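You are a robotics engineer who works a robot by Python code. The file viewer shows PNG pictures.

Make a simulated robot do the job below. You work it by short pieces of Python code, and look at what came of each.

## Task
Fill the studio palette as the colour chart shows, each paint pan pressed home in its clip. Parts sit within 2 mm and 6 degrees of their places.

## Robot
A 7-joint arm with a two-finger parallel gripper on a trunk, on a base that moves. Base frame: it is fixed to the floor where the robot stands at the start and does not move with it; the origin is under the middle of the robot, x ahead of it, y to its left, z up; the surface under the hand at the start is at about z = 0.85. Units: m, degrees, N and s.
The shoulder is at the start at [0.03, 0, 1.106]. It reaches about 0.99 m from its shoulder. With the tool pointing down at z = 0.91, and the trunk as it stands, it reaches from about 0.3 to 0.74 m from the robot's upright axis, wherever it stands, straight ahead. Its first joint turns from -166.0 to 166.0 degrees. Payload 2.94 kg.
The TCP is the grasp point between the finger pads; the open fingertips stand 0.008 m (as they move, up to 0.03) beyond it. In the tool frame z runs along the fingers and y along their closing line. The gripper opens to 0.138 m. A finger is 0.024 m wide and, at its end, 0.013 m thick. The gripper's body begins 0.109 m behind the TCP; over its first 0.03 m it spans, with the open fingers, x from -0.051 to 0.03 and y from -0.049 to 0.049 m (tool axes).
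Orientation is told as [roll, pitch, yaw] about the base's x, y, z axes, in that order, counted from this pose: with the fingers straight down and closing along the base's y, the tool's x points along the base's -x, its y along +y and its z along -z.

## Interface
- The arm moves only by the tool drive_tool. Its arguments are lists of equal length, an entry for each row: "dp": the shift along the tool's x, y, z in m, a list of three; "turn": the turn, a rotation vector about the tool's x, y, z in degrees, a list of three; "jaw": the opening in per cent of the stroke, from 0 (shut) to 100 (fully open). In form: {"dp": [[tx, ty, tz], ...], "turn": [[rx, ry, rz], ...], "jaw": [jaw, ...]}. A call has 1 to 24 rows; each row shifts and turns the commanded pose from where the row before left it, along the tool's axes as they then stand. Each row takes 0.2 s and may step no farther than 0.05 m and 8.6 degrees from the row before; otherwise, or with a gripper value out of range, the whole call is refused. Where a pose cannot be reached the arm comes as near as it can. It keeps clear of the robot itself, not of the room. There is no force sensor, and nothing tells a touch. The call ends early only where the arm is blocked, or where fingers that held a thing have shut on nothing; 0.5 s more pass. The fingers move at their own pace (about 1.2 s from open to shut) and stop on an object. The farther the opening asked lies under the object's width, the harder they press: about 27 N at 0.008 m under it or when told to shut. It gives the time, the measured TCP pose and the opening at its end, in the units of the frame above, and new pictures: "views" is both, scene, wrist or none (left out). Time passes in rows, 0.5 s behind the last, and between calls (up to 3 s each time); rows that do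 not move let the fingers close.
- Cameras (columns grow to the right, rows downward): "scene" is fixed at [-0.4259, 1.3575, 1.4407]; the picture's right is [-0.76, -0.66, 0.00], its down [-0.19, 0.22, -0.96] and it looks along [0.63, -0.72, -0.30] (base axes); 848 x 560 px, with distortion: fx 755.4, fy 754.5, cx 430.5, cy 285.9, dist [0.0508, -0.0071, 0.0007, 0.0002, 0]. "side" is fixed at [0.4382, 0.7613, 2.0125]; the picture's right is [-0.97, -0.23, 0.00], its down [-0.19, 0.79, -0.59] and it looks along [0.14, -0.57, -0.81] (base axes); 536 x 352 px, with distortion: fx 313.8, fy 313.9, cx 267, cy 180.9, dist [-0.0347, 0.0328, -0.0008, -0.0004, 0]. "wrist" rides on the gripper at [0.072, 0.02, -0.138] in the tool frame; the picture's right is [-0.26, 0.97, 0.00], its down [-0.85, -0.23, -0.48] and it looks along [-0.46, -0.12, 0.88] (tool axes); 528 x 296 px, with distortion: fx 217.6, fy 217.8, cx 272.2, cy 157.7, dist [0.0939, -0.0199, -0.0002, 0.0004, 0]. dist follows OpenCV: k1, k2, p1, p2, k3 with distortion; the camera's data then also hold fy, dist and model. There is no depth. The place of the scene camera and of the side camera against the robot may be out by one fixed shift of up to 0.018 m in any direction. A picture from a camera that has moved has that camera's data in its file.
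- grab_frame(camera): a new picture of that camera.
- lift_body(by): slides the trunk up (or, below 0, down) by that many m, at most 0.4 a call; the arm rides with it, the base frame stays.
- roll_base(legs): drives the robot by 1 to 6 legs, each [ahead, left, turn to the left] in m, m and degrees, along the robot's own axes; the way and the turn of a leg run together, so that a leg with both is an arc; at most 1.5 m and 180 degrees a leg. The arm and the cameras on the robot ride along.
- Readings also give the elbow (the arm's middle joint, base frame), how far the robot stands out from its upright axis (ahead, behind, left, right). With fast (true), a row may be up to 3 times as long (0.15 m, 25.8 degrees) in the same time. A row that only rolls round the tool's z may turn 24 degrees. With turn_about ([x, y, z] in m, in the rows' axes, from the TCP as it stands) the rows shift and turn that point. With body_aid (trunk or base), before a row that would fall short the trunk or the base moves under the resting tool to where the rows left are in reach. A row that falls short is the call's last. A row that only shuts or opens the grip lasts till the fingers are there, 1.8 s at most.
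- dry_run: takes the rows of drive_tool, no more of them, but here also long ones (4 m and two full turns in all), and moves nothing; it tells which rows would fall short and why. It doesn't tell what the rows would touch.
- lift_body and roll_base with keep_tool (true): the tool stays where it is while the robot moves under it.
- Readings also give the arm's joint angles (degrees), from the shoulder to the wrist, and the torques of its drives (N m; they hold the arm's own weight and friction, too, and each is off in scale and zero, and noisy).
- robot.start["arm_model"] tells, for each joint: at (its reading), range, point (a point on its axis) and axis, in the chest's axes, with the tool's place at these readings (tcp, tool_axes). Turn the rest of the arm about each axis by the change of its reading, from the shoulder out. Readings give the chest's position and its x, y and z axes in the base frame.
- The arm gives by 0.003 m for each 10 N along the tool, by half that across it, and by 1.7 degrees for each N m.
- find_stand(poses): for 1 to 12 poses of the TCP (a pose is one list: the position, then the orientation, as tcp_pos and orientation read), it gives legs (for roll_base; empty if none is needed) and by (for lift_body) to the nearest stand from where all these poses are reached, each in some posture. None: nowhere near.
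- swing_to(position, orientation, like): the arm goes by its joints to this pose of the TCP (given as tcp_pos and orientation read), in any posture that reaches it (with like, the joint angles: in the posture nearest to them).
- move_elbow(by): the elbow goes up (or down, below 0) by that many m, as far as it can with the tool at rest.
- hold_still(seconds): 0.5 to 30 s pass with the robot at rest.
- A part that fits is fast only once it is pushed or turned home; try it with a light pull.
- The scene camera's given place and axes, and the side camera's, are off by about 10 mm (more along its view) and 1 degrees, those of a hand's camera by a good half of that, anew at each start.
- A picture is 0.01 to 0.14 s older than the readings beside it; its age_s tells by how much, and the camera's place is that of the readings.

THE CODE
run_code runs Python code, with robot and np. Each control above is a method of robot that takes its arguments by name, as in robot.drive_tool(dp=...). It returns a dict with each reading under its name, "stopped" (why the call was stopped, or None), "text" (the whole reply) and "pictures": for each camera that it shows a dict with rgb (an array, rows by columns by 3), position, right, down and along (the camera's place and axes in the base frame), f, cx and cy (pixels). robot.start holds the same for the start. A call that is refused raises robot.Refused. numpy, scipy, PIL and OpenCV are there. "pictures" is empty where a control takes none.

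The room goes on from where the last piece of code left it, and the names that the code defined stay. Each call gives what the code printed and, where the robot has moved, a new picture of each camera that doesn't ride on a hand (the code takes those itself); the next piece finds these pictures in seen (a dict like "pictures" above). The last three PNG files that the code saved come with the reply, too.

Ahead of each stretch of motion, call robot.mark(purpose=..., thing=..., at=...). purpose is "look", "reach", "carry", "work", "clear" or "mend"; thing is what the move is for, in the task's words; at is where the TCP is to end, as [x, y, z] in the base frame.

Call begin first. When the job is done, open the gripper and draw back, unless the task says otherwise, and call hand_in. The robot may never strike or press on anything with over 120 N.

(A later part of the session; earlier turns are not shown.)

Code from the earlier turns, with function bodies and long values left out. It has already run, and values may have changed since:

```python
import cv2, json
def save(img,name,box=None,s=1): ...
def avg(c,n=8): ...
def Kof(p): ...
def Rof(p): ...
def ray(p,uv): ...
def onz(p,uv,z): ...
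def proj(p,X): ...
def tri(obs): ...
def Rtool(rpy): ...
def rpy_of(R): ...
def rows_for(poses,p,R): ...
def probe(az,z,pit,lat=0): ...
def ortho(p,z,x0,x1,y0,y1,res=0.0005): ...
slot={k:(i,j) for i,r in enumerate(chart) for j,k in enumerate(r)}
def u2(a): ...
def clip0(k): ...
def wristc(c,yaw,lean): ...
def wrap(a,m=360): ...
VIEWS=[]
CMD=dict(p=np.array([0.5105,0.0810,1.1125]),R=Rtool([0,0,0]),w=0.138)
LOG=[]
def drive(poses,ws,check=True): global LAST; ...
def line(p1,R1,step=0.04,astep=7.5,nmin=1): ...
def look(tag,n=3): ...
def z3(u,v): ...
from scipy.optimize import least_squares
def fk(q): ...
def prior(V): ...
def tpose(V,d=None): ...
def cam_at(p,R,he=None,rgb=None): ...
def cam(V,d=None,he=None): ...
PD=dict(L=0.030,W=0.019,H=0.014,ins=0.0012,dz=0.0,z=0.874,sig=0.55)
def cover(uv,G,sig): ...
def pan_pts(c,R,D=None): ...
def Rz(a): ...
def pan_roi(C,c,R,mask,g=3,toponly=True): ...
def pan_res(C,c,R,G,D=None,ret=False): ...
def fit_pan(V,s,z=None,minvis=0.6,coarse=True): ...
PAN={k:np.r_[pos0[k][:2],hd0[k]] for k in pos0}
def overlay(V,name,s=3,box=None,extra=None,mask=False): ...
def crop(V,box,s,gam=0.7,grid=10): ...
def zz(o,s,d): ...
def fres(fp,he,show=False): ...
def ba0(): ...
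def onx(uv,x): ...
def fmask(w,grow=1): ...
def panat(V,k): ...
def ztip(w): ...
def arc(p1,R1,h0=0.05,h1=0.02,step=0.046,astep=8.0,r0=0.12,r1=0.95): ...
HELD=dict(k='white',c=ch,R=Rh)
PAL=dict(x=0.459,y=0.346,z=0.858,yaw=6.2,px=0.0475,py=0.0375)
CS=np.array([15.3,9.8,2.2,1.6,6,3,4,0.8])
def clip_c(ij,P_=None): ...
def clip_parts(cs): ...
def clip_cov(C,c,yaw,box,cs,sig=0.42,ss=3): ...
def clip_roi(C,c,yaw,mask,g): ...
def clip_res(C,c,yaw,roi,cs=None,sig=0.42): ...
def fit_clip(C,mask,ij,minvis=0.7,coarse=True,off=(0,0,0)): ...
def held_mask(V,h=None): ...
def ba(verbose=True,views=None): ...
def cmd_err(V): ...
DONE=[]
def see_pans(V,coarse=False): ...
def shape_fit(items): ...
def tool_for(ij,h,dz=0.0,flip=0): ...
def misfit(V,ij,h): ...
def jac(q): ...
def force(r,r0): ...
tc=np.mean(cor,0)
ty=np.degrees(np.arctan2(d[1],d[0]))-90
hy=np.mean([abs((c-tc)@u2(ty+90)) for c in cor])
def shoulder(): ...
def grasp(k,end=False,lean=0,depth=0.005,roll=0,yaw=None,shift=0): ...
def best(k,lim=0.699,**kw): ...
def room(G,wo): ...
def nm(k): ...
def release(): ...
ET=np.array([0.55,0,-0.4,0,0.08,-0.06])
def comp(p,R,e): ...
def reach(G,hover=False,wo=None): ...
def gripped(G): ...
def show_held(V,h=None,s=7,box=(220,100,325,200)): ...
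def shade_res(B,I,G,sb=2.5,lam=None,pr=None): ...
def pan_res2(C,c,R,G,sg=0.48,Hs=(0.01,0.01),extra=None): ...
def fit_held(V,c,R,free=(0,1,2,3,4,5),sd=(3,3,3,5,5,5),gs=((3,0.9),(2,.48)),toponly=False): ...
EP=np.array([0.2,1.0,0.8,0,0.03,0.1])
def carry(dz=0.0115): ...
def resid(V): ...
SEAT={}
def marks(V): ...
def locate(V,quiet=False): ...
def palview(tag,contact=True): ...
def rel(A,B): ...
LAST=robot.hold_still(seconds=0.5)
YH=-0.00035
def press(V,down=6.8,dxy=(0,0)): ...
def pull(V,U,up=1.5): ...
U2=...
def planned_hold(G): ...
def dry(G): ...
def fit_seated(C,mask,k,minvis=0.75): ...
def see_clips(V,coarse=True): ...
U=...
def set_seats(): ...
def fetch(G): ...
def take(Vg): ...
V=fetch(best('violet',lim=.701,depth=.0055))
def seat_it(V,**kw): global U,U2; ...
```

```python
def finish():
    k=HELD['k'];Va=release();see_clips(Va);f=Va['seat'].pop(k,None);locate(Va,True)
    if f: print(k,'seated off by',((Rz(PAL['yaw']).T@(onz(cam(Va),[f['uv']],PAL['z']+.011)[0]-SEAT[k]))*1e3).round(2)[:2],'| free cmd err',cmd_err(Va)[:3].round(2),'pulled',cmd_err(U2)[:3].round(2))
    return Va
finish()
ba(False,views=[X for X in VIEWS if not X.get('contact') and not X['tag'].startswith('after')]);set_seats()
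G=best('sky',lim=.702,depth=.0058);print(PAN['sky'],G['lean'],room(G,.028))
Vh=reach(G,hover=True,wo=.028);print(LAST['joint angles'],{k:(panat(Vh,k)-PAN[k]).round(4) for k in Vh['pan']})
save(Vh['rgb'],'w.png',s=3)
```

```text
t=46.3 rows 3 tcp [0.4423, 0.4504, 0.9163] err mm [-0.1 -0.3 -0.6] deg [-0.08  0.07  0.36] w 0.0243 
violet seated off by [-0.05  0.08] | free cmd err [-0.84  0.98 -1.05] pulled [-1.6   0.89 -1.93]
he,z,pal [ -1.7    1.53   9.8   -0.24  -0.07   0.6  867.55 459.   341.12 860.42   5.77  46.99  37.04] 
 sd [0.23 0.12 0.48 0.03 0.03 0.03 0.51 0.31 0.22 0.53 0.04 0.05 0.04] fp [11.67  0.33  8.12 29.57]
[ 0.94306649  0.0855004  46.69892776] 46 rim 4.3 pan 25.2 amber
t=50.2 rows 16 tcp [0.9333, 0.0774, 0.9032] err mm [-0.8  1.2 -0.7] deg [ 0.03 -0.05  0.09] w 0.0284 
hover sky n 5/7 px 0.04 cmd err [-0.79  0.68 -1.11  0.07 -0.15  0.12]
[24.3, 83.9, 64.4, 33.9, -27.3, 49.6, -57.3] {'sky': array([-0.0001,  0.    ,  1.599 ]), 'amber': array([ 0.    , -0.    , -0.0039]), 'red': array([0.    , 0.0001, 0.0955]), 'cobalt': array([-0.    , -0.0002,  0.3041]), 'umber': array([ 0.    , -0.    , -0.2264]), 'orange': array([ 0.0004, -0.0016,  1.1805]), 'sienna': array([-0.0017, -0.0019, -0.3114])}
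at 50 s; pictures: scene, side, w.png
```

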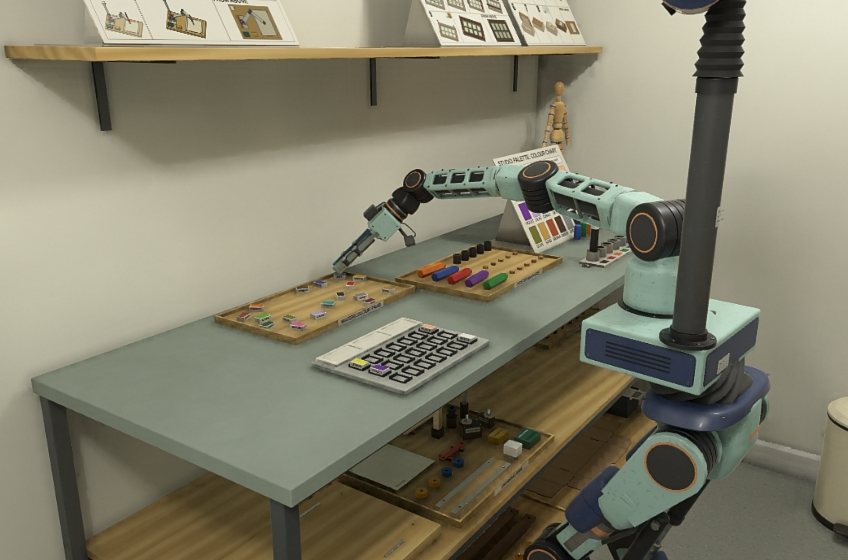

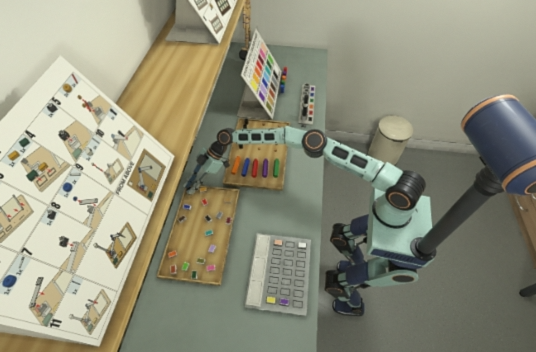

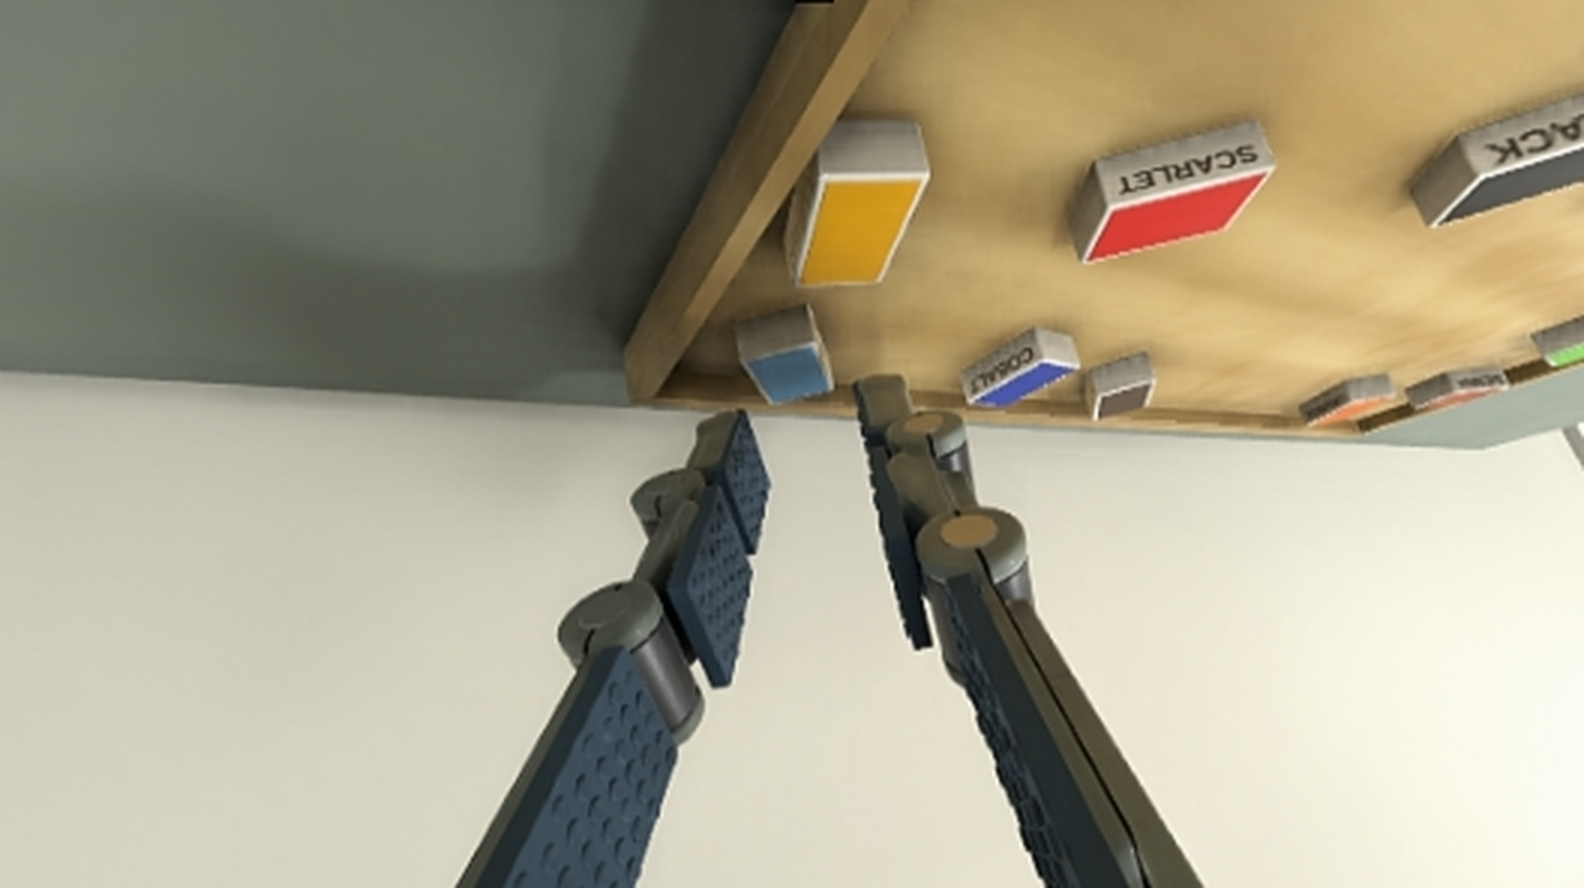

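```python
def descend(G,Vh,sq=0.0065):
    p,R=comp(G['p'],G['R'],cmd_err(Vh));wo=CMD['w']
    drive([(p+[0,0,.004],R),(p,R),(p,R)],[wo,wo,G['w']-sq]);return gripped(G)
PAN['sky'][2]+=1.0
G=grasp('sky',lean=46,depth=.0058);V=take(descend(G,Vh))
```

```text
t=52.1 rows 3 tcp [0.9371, 0.0766, 0.8911] err mm [ 1.6  0.9 -0.5] deg [ 0.04 -0.03 -0.21] w 0.0191 
grip sky n 4/6 px 0.04 cmd err [ 0.38  0.23 -0.76  0.08 -0.06 -0.03]
pan before closing, tool frame [ 8.47  1.16 24.78]
lean 45.95 held [ 8.21 -0.27 25.05] fit shift [ 0.37 -0.27  0.    0.    0.   -0.69] rms 7.1
t=55.6 rows 15 tcp [0.4469, 0.3402, 0.9037] err mm [ 0.1  0.9 -1. ] deg [ 0.18 -0.1   0.25] w 0.0191 
over sky n 15/17 px 0.08 cmd err [-0.3   1.29 -1.56  0.16 -0.12  0.16]
off seat [-0.3   0.35  8.48] [ 0.04 -0.16  0.01] q [-54.1, 24.7, 8.9, 139.9, 72.0, -42.5, -22.4]
in hand now [-0.25 -0.03  0.    0.    0.   -0.27] 10.44
at 56 s; pictures: scene, side, a.png
```

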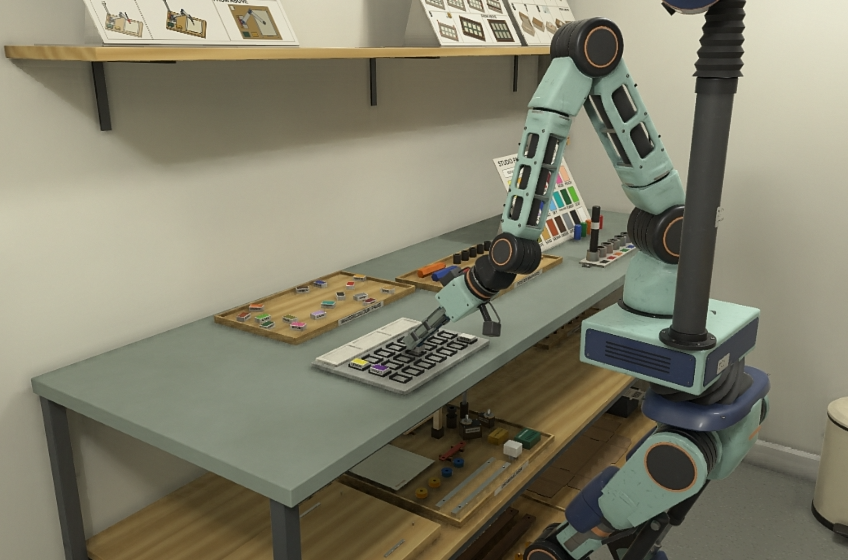

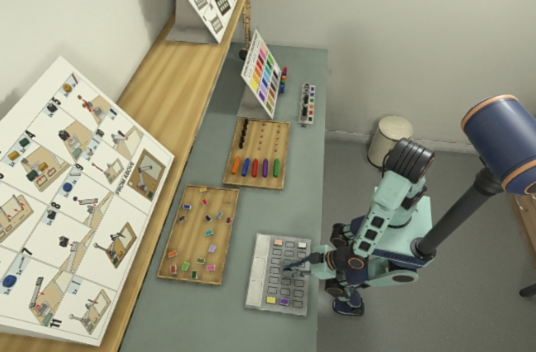

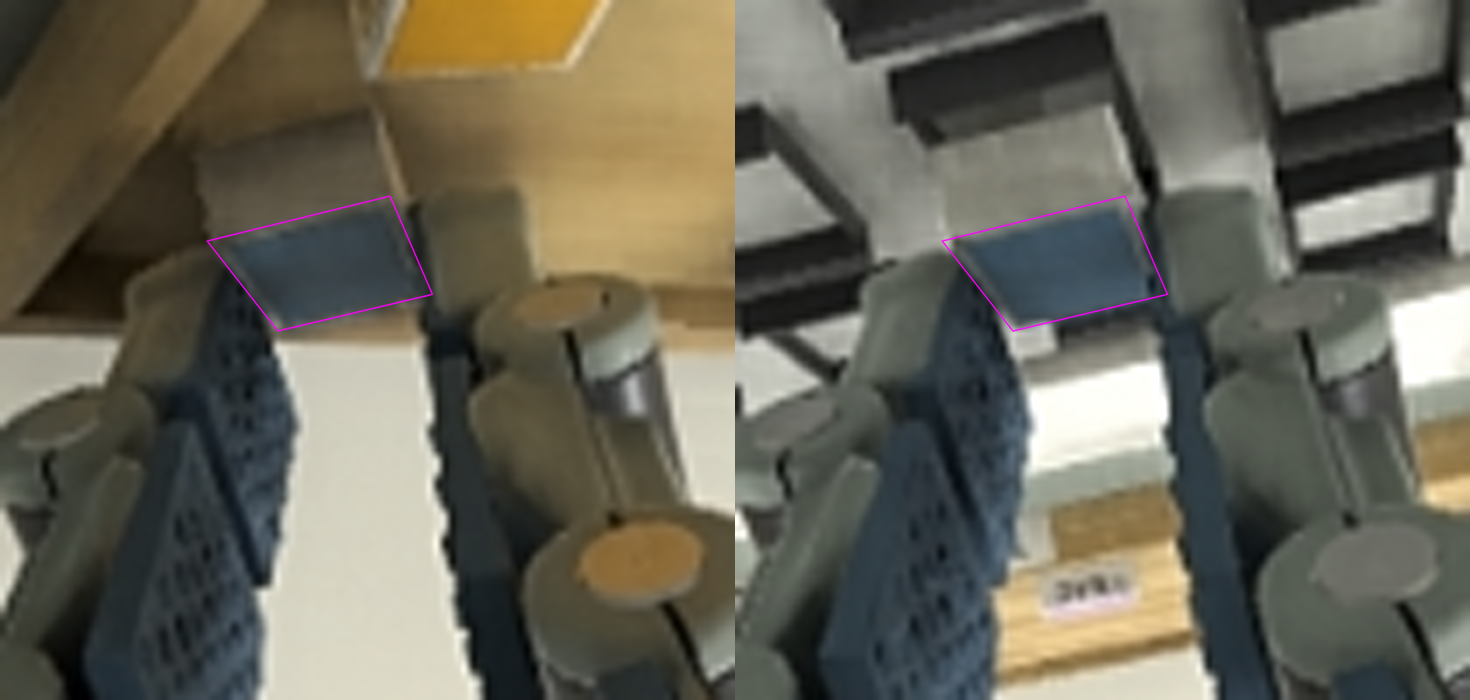

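```python
ok=seat_it(V)
```

```text
t=56.6 rows 5 tcp [0.4475, 0.3397, 0.895] err mm [-1.3  0.6  3.8] deg [ 0.28 -0.39  0.12] w 0.0191 
press sky n 13/16 px 0.05 cmd err [-2.24  0.94  3.46  0.28 -0.33  0.17]
   off seat [-0.17 -0.12  0.02] [ 0.14 -0.39  0.02] torques [0.06, -6.64, -0.1, -2.7, -0.28, 0.38, -0.01]
   force [-0.6 -0.   6.2]
t=57.3 rows 3 tcp [0.4477, 0.3397, 0.895] err mm [ 1.   0.9 -2.4] deg [0.24 0.   0.12] w 0.0191 
pull sky n 13/16 px 0.06 cmd err [ 0.06  1.26 -2.64  0.2  -0.03  0.18]
   off seat [-0.17 -0.13  0.03] [ 0.09 -0.07  0.03] torques [-0.18, -10.45, -0.25, -4.78, -0.76, -2.05, 0.1]
   moved under pull [-0.   -0.01  0.01 -0.09  0.32  0.01] force [-0.3 -0.1 -3.3] HOLDS
at 57 s; pictures: scene, side, a.png
```

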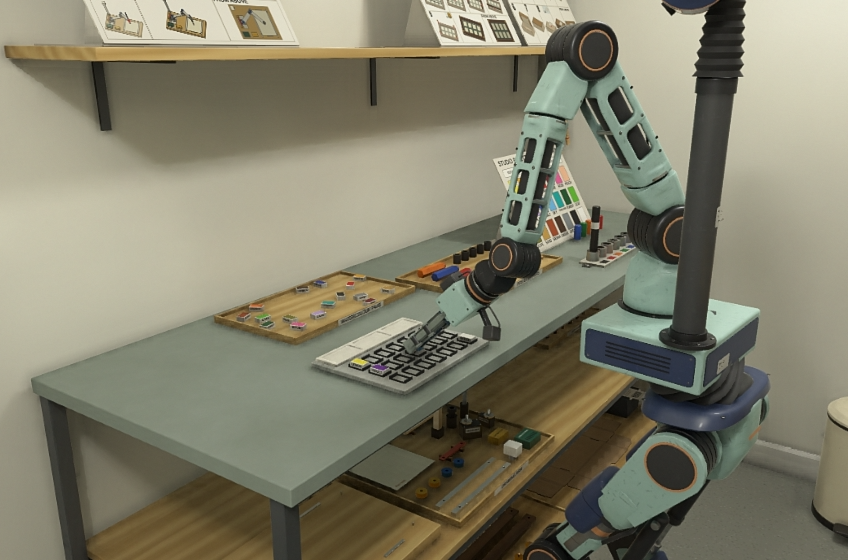

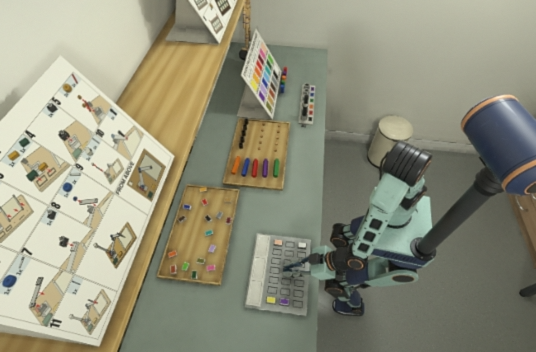

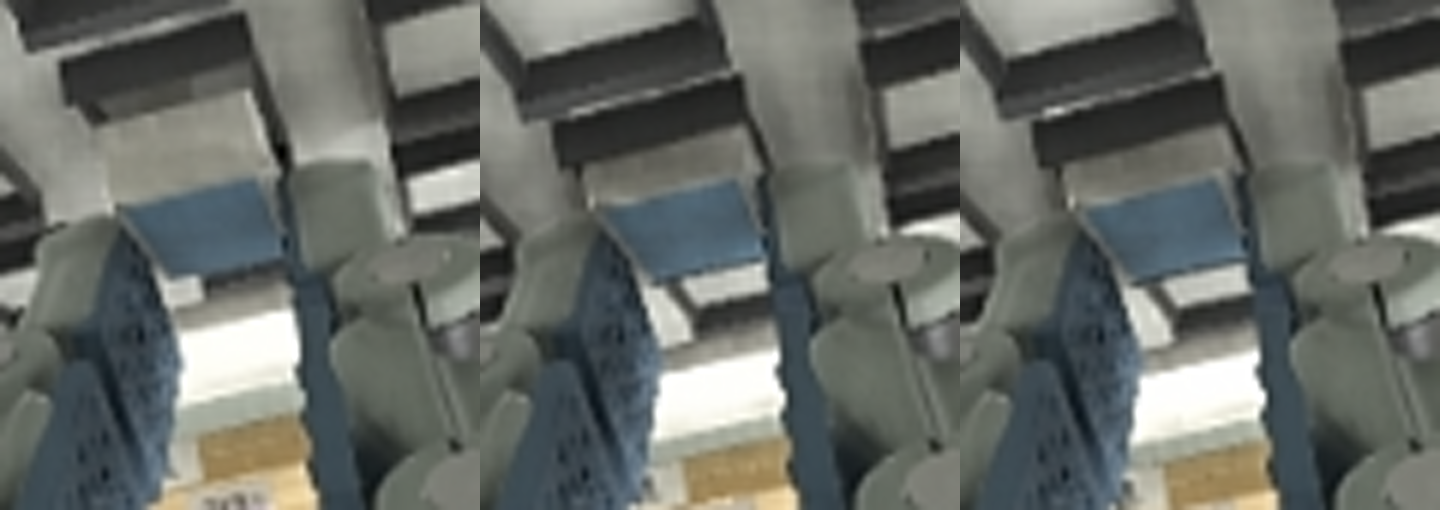

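```python
finish()
ET[:]=[-0.2,0.6,-0.7,0.05,-0.08,0];EP[:]=[-0.4,1.1,-0.6,0.05,-0.05,0.1]
G=best('umber',lim=.702,depth=.0056,shift=-0.001);print(PAN['umber'],G['lean'],room(G,.026),dry(G))
Vh=reach(G,hover=True,wo=.026);print(LAST['joint angles'],{k:((panat(Vh,k)-PAN[k])*[1e3,1e3,1]).round(1) for k in Vh['pan']})
save(Vh['rgb'],'w.png',s=3)
```

```text
t=58.6 rows 3 tcp [0.4469, 0.3396, 0.9146] err mm [ 0.2  0.8 -0.8] deg [0.3  0.11 0.2 ] w 0.0244 
sky seated off by [-0.21  0.13] | free cmd err [-0.64  0.76 -0.6 ] pulled [ 0.06  1.26 -2.64]
[ 0.92695446  0.22264569 56.59730657] 47 rim 3.2 pan 27.0 cobalt every row is in reach | wrist 0.283
t=61.7 rows 13 tcp [0.9192, 0.212, 0.9029] err mm [-0.4  1.4 -0.9] deg [0.15 0.26 0.27] w 0.0244 
hover umber n 7/8 px 0.11 cmd err [ 0.33 -0.   -1.25  0.21  0.21  0.32]
[13.8, 85.4, 66.2, 30.2, -27.5, 51.9, -59.3] {'cobalt': array([ 0.1,  0.1, -0. ]), 'umber': array([-0.1, -0.2,  0.6]), 'turquoise': array([-0. ,  0. , -0.3]), 'orange': array([ 0.1, -0.1,  0.8]), 'olive': array([-0. , -0.5, -0.8]), 'leaf': array([0.1, 1. , 0. ]), 'sienna': array([ 1. , -1.6,  1.9]), 'forest': array([ 0.1, -0.2, -1.3])}
at 62 s; pictures: scene, side, w.png
```

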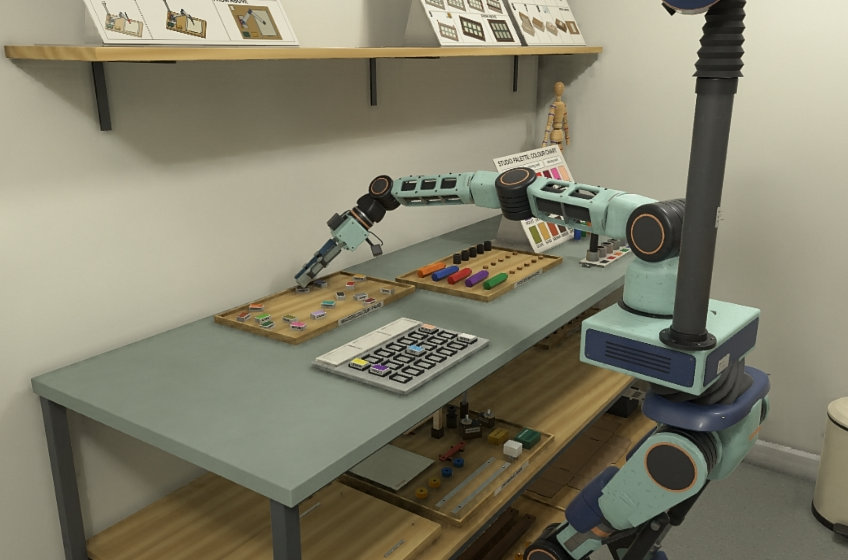

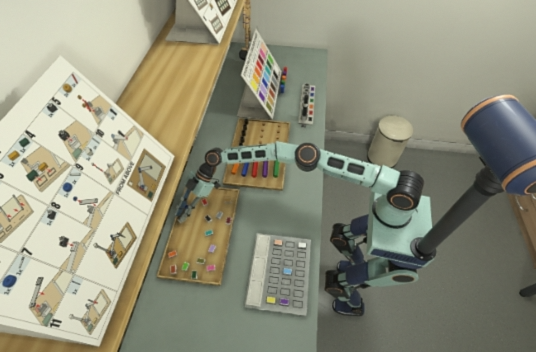

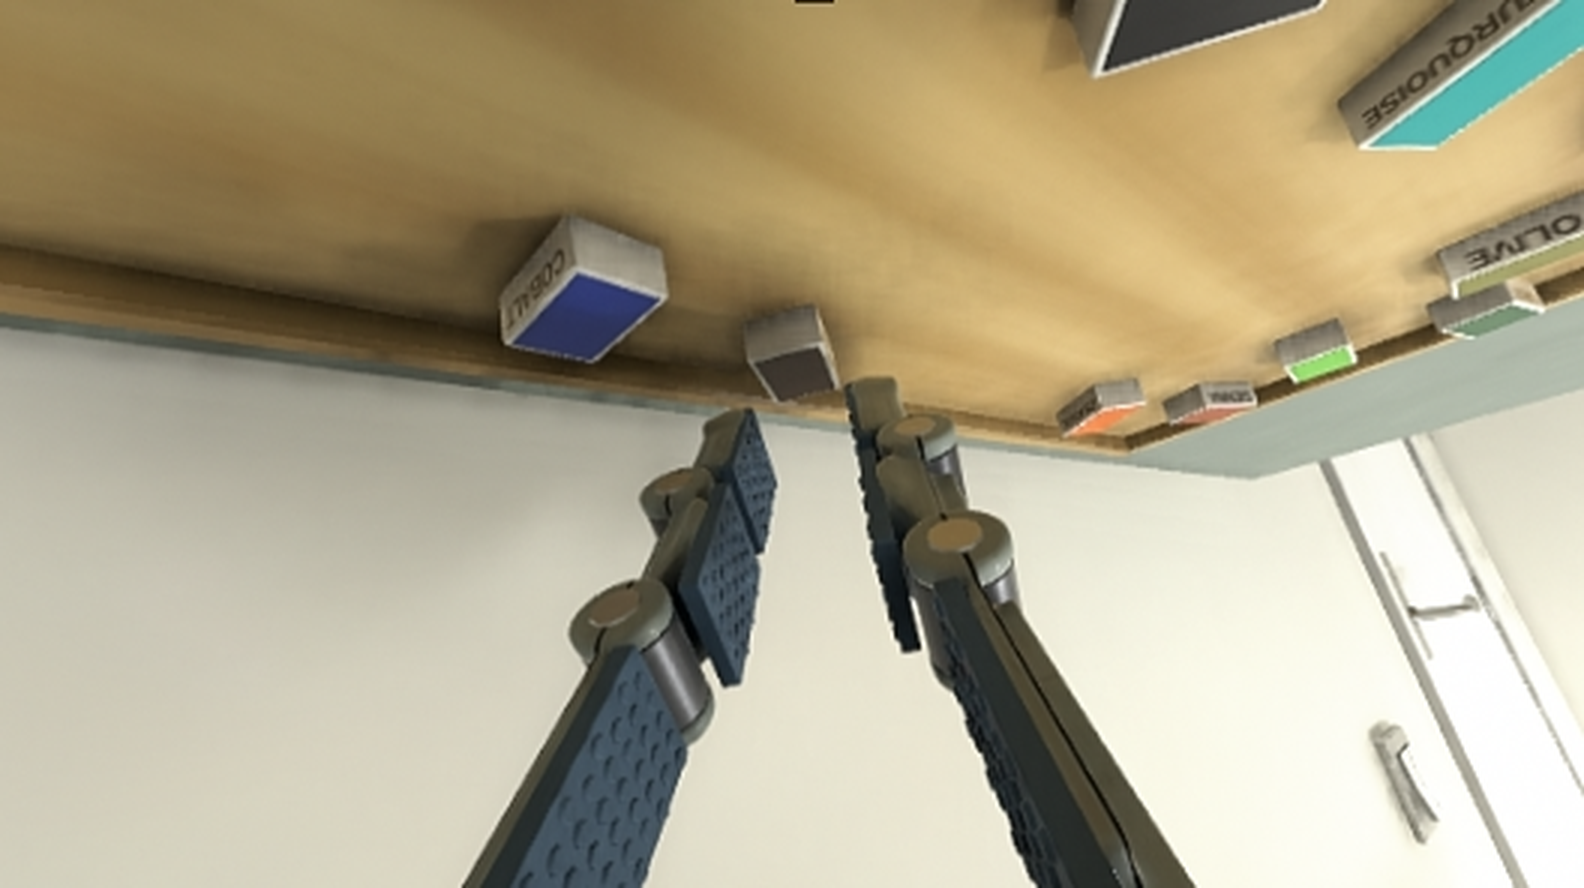

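```python
PAN['umber'][2]+=0.3
G=grasp('umber',lean=47,depth=.0056,shift=-.0005);V=take(descend(G,Vh))
```

```text
t=63.5 rows 3 tcp [0.9202, 0.212, 0.8904] err mm [ 0.8  0.5 -1.4] deg [ 0.02 -0.08  0.15] w 0.0192 
grip umber n 4/5 px 0.12 cmd err [ 0.53 -0.36 -1.48  0.13 -0.06  0.19]
pan before closing, tool frame [ 7.48  0.49 25.32]
lean 47.08 held [ 7.63 -0.2  25.15] fit shift [-0.22 -0.2   0.    0.    0.   -0.01] rms 7.4
t=66.9 rows 15 tcp [0.3986, 0.3349, 0.9042] err mm [-0.7  0.6 -1. ] deg [-0.03  0.02 -0.04] w 0.0192 
over umber n 11/13 px 0.08 cmd err [-0.48  0.37 -1.16 -0.05  0.02 -0.05]
off seat [-0.19 -0.79  9.93] [-0.09  0.08 -0.15] q [-56.4, 23.8, 15.5, 144.3, 77.2, -48.7, -18.9]
in hand now [-1.1   0.03  0.    0.    0.   -0.46] 6.76
at 67 s; pictures: scene, side, a.png
```

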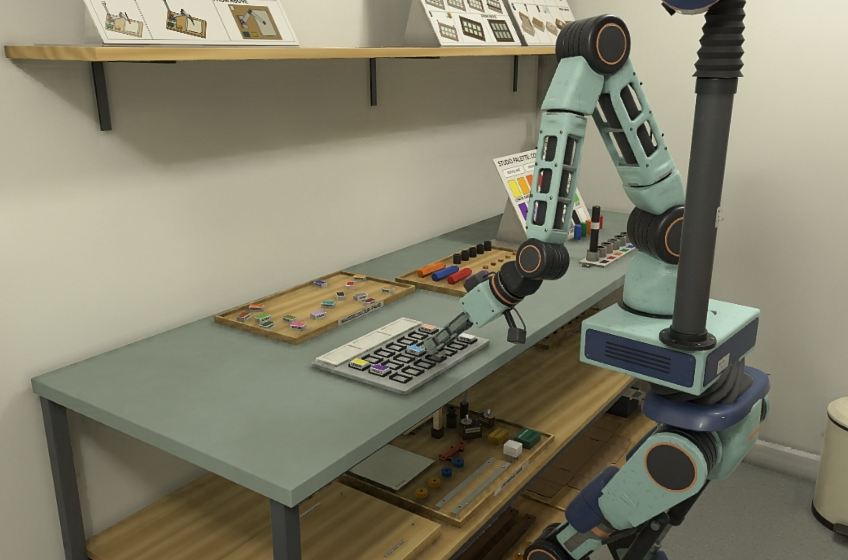

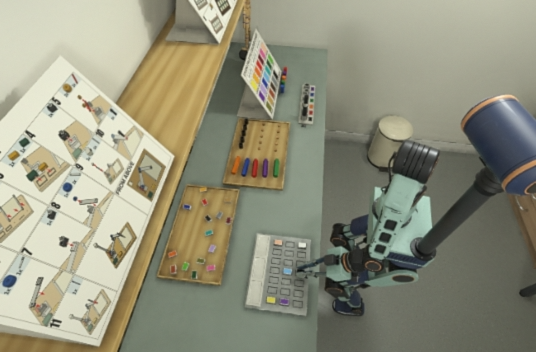

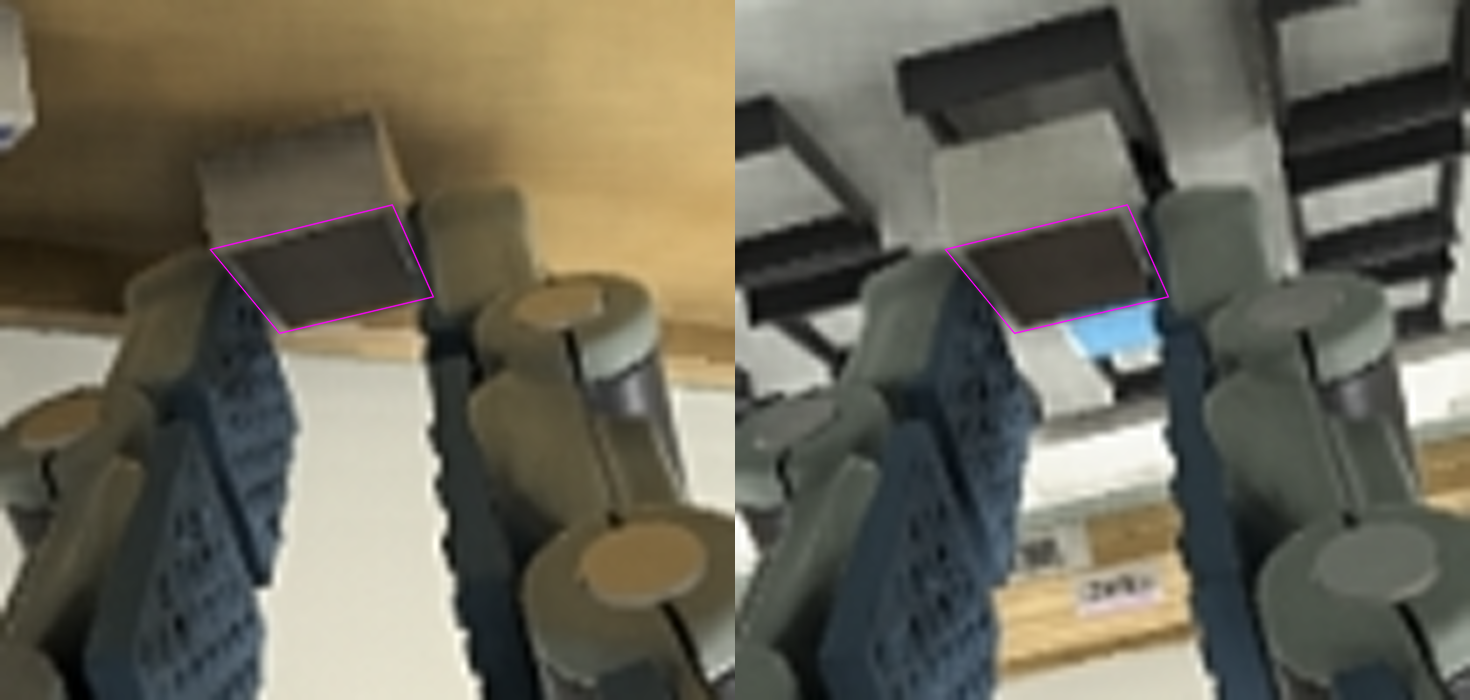

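```python
ok=seat_it(V)
```

```text
t=68.0 rows 5 tcp [0.399, 0.336, 0.894] err mm [-2.1  0.7  3.7] deg [-0.07 -0.18 -0.12] w 0.0192 
press umber n 11/12 px 0.11 cmd err [-2.29  0.1   3.94 -0.05 -0.24 -0.05]
   off seat [-0.03 -0.1   0.17] [-0.12 -0.17 -0.15] torques [-0.37, -5.88, 0.85, -3.06, -0.58, 1.0, 0.04]
   force [-0.6 -1.8  9. ]
t=68.7 rows 3 tcp [0.3992, 0.3361, 0.8941] err mm [ 0.1  1.1 -2.5] deg [-0.18  0.21 -0.19] w 0.0192 
pull umber n 11/12 px 0.10 cmd err [-0.04  0.48 -2.24 -0.18  0.11 -0.08]
   off seat [ 0.01 -0.05  0.17] [-0.21  0.18 -0.18] torques [-0.84, -9.25, 0.93, -4.98, -1.38, -1.78, 0.13]
   moved under pull [ 0.05  0.05  0.   -0.13  0.37 -0.02] force [-0.4 -2.5 -0.3] HOLDS
at 69 s; pictures: scene, side, a.png
```

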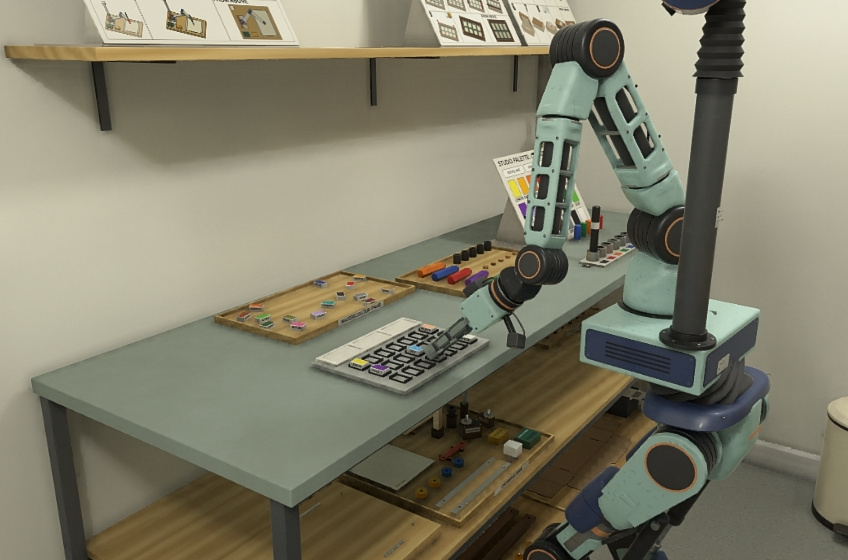

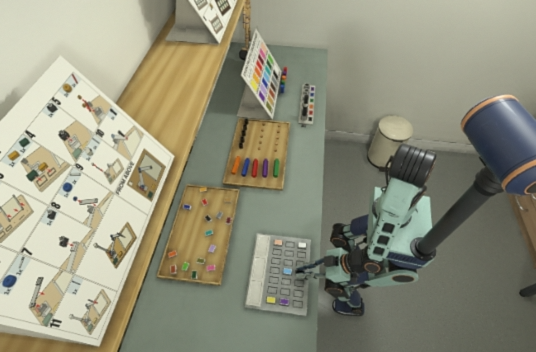

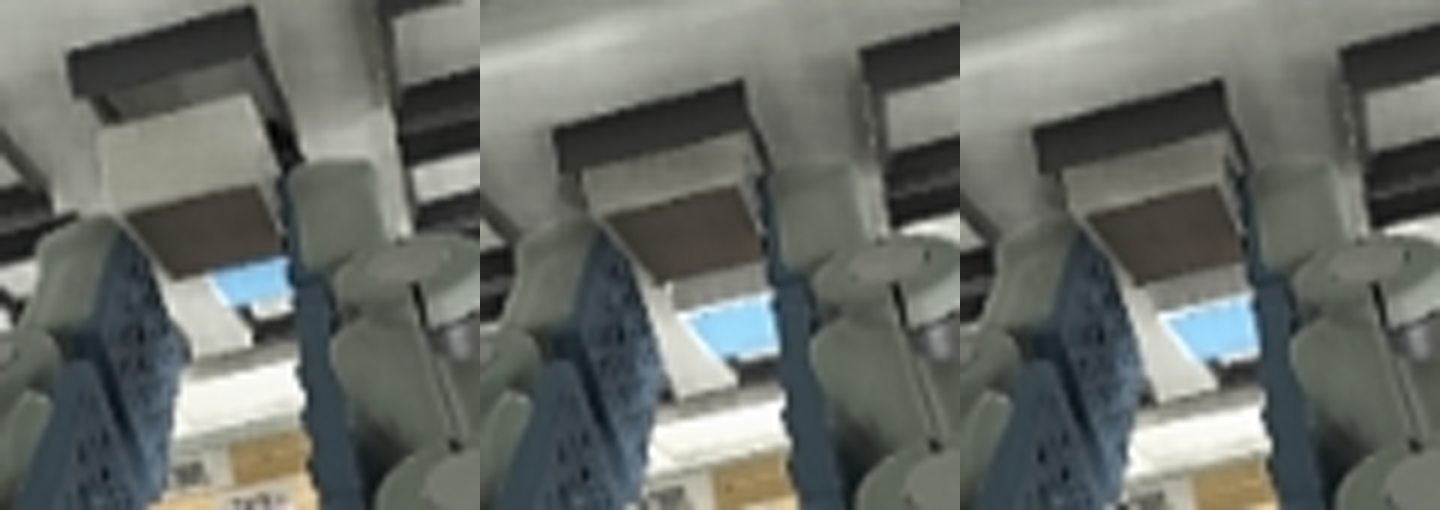

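```python
finish()
G=best('amber',lim=.701,depth=.0024);print(PAN['amber'],G['lean'],dry(G))
Vh=reach(G,hover=True,wo=.024);print(LAST['joint angles'],{k:((panat(Vh,k)-PAN[k])*[1e3,1e3,1]).round(1) for k in Vh['pan']})
def rim_profile(ang,h,rng,tags,z=0.8648):
    n=u2(ty+ang);t_=u2(ty+ang+90);ds=np.arange(-0.025,0.015,0.00004);ls=np.linspace(*rng,60);col=[]
    for X_ in VIEWS:
        if X_['tag'] not in tags: continue
        C=cam(X_);X=np.r_[tc[:2],z]+n*(h+ds)[None,:,None]+t_*ls[:,None,None];uv=proj(C,X).astype(np.float32).reshape(60,-1,2)
        pr=cv2.remap(C['rgb'].astype(np.float32),uv[...,0],uv[...,1],cv2.INTER_CUBIC).mean(0)
        v=X[30,600]-C['position'];y=cv2.GaussianBlur((pr@[.6,.3,.1])[None],(0,0),3)[0];gd=abs(np.gradient(y))
        from scipy.signal import find_peaks
        pk=find_peaks(gd,prominence=gd.max()*.25)[0]
        print(X_['tag'],'slope %.2f'%(v@n/-v[2]),'edges',(ds[pk]*1e3).round(1));col.append(np.repeat(pr[None],50,0))
    save(np.clip(np.vstack(col),0,255),'b.png')
rim_profile(-90,hy,(-0.01,0.015),['in1','hover white','grip lemon','hover sky','grip sky','hover amber'])
save(Vh['rgb'],'w.png',s=3)
```

```text
t=70.0 rows 3 tcp [0.3988, 0.3364, 0.9142] err mm [-0.3  1.4 -0.4] deg [-0.03  0.02 -0.04] w 0.0242 
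umber seated off by [-0.29  0.05] | free cmd err [-0.97  1.44 -1.28] pulled [-0.04  0.48 -2.24]
[ 0.89162457  0.06525771 25.67787906] 20 every row is in reach | wrist 0.468
t=73.5 rows 15 tcp [0.8921, 0.0648, 0.9052] err mm [ 0.8  0.4 -1.4] deg [-0.12 -0.16 -0.15] w 0.0242 
hover amber n 4/4 px 0.05 cmd err [ 0.45 -0.3  -1.28 -0.   -0.12 -0.15]
[-5.0, 71.1, -25.6, 32.2, 36.7, 63.3, -38.1] {'amber': array([0.1, 0. , 0.4]), 'red': array([-0.1, -0. ,  0.1]), 'cobalt': array([-0.1, -0. ,  0.2]), 'black': array([ 0. ,  0. , -0.1])}
in1 slope 0.61 edges [-10.6  -5.4   0.1]
hover white slope 0.85 edges [-5.1 -0.  14.7]
grip lemon slope 0.38 edges [-21.  -18.2 -12.   -7.9  -5.1  -0.1   3.2]
hover sky slope -0.64 edges [-5.4 -0.3  7.8]
grip sky slope -0.80 edges [-0.4  9.5]
hover amber slope 0.02 edges [-7.9 -6.5 -5.5 -0.4]
at 73 s; pictures: scene, side, b.png, w.png
```

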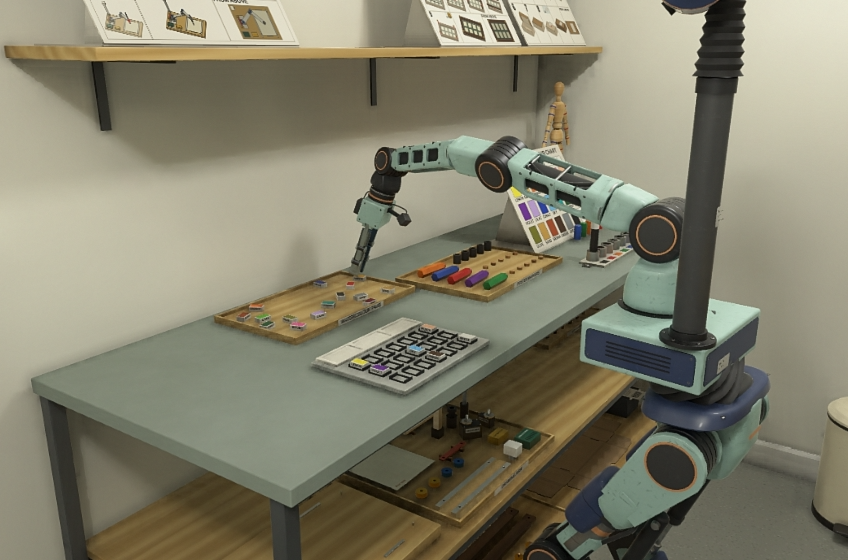

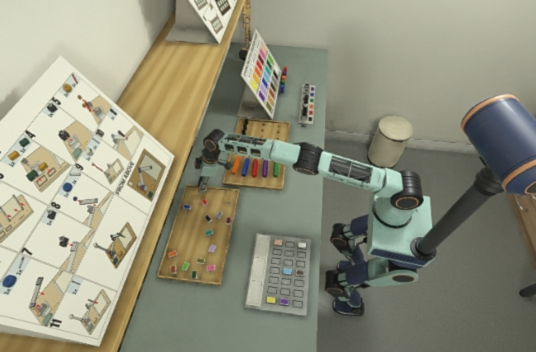

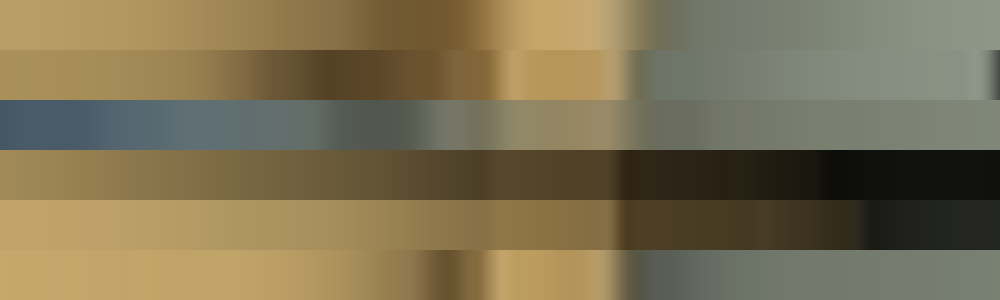

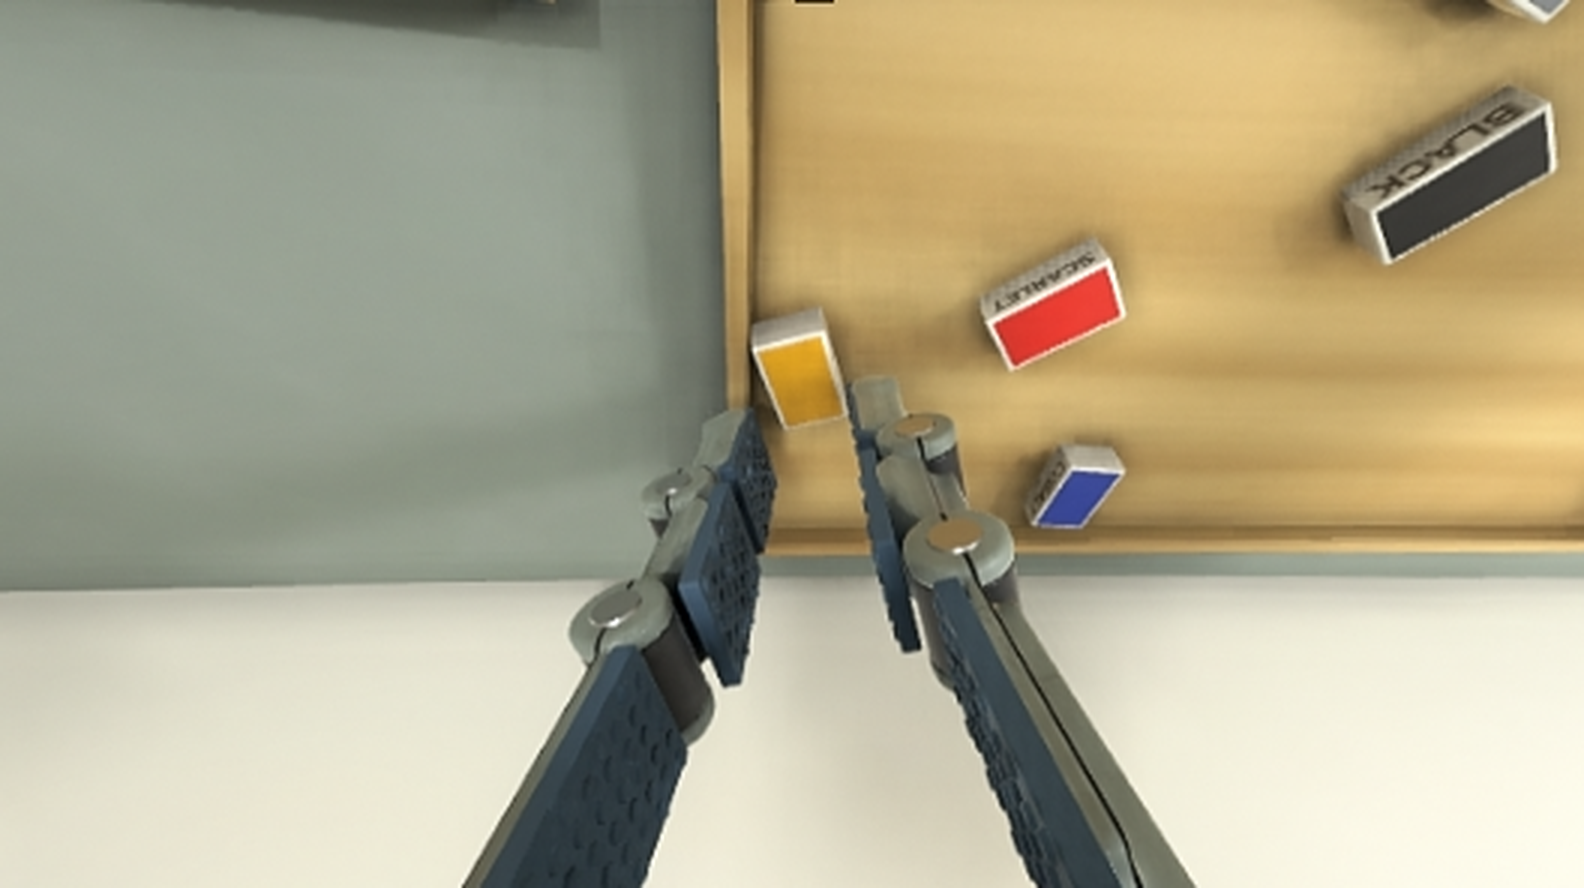

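```python
PAN['amber'][2]+=0.2
G=grasp('amber',lean=20,depth=.0025);Vg=descend(G,Vh)
p,R=tpose(Vg);print('corner z',(p+R@[.012,0,ztip(.019)])[2],force(LAST,LOG[-2]['r']))
print(fit_held(Vg,HELD['c0'],HELD['R0'])[1:])
save(show_held(Vg),'a.png')
```

```text
t=75.2 rows 3 tcp [0.8903, 0.0654, 0.8978] err mm [-0.3  0.1  0.1] deg [-0.05 -0.03 -0.03] w 0.019 
grip amber n 3/3 px 0.02 cmd err [-0.36  0.09 -0.14  0.01 -0.06  0.04]
pan before closing, tool frame [ 9.11 -0.72 28.59]
lean 19.96 held [ 9.37 -0.13 28.5 ] fit shift [-0.28 -0.13  0.    0.    0.   -0.36] rms 12.0
corner z 0.8661920738777544 [ 0.10010044 -0.0047283  -0.32075855]
(array([-0.06511144, -0.17371298, -0.00320782, -0.17675231, -1.48753699, -0.37161221]), np.float64(11.687221196231384))
at 75 s; pictures: scene, side, a.png
```

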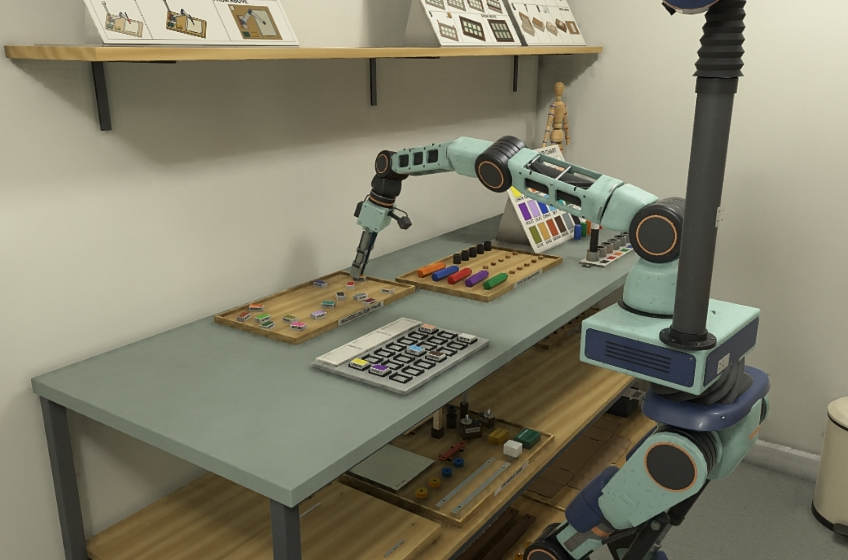

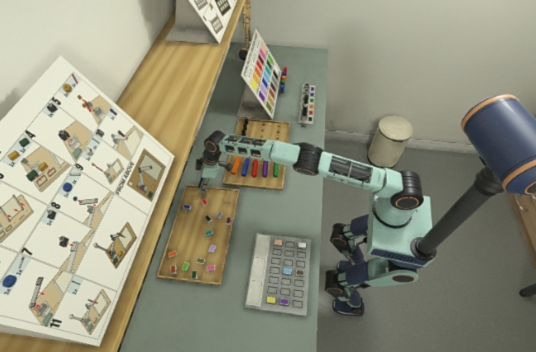

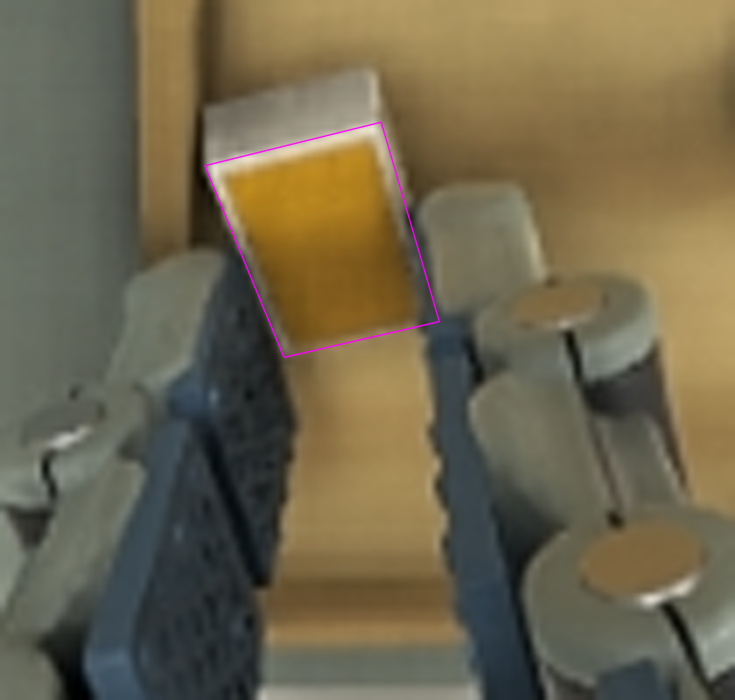

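```python
V=take(Vg);print(fit_held(V,HELD['c'],HELD['R'],gs=((1,.8),(0,.48)))[1:])
```

```text
t=78.4 rows 14 tcp [0.498, 0.4186, 0.913] err mm [ 0.4 -0.1  0.5] deg [-0.16  0.19  0.06] w 0.019 
over amber n 12/12 px 0.06 cmd err [-0.19  0.5   0.23 -0.16  0.11  0.05]
off seat [ 0.05 -0.72 11.33] [-0.2   0.18 -0.05] q [-87.8, 39.1, -48.3, 108.1, 28.2, 31.5, 21.9]
in hand now [-0.34  0.08  0.    0.    0.   -0.72] 10.89
(array([-3.10038281,  0.66465122,  3.69718522, -1.82767192, -0.18627353, -1.37813703]), np.float64(12.447285168249122))
at 78 s; pictures: scene, side, a.png
```

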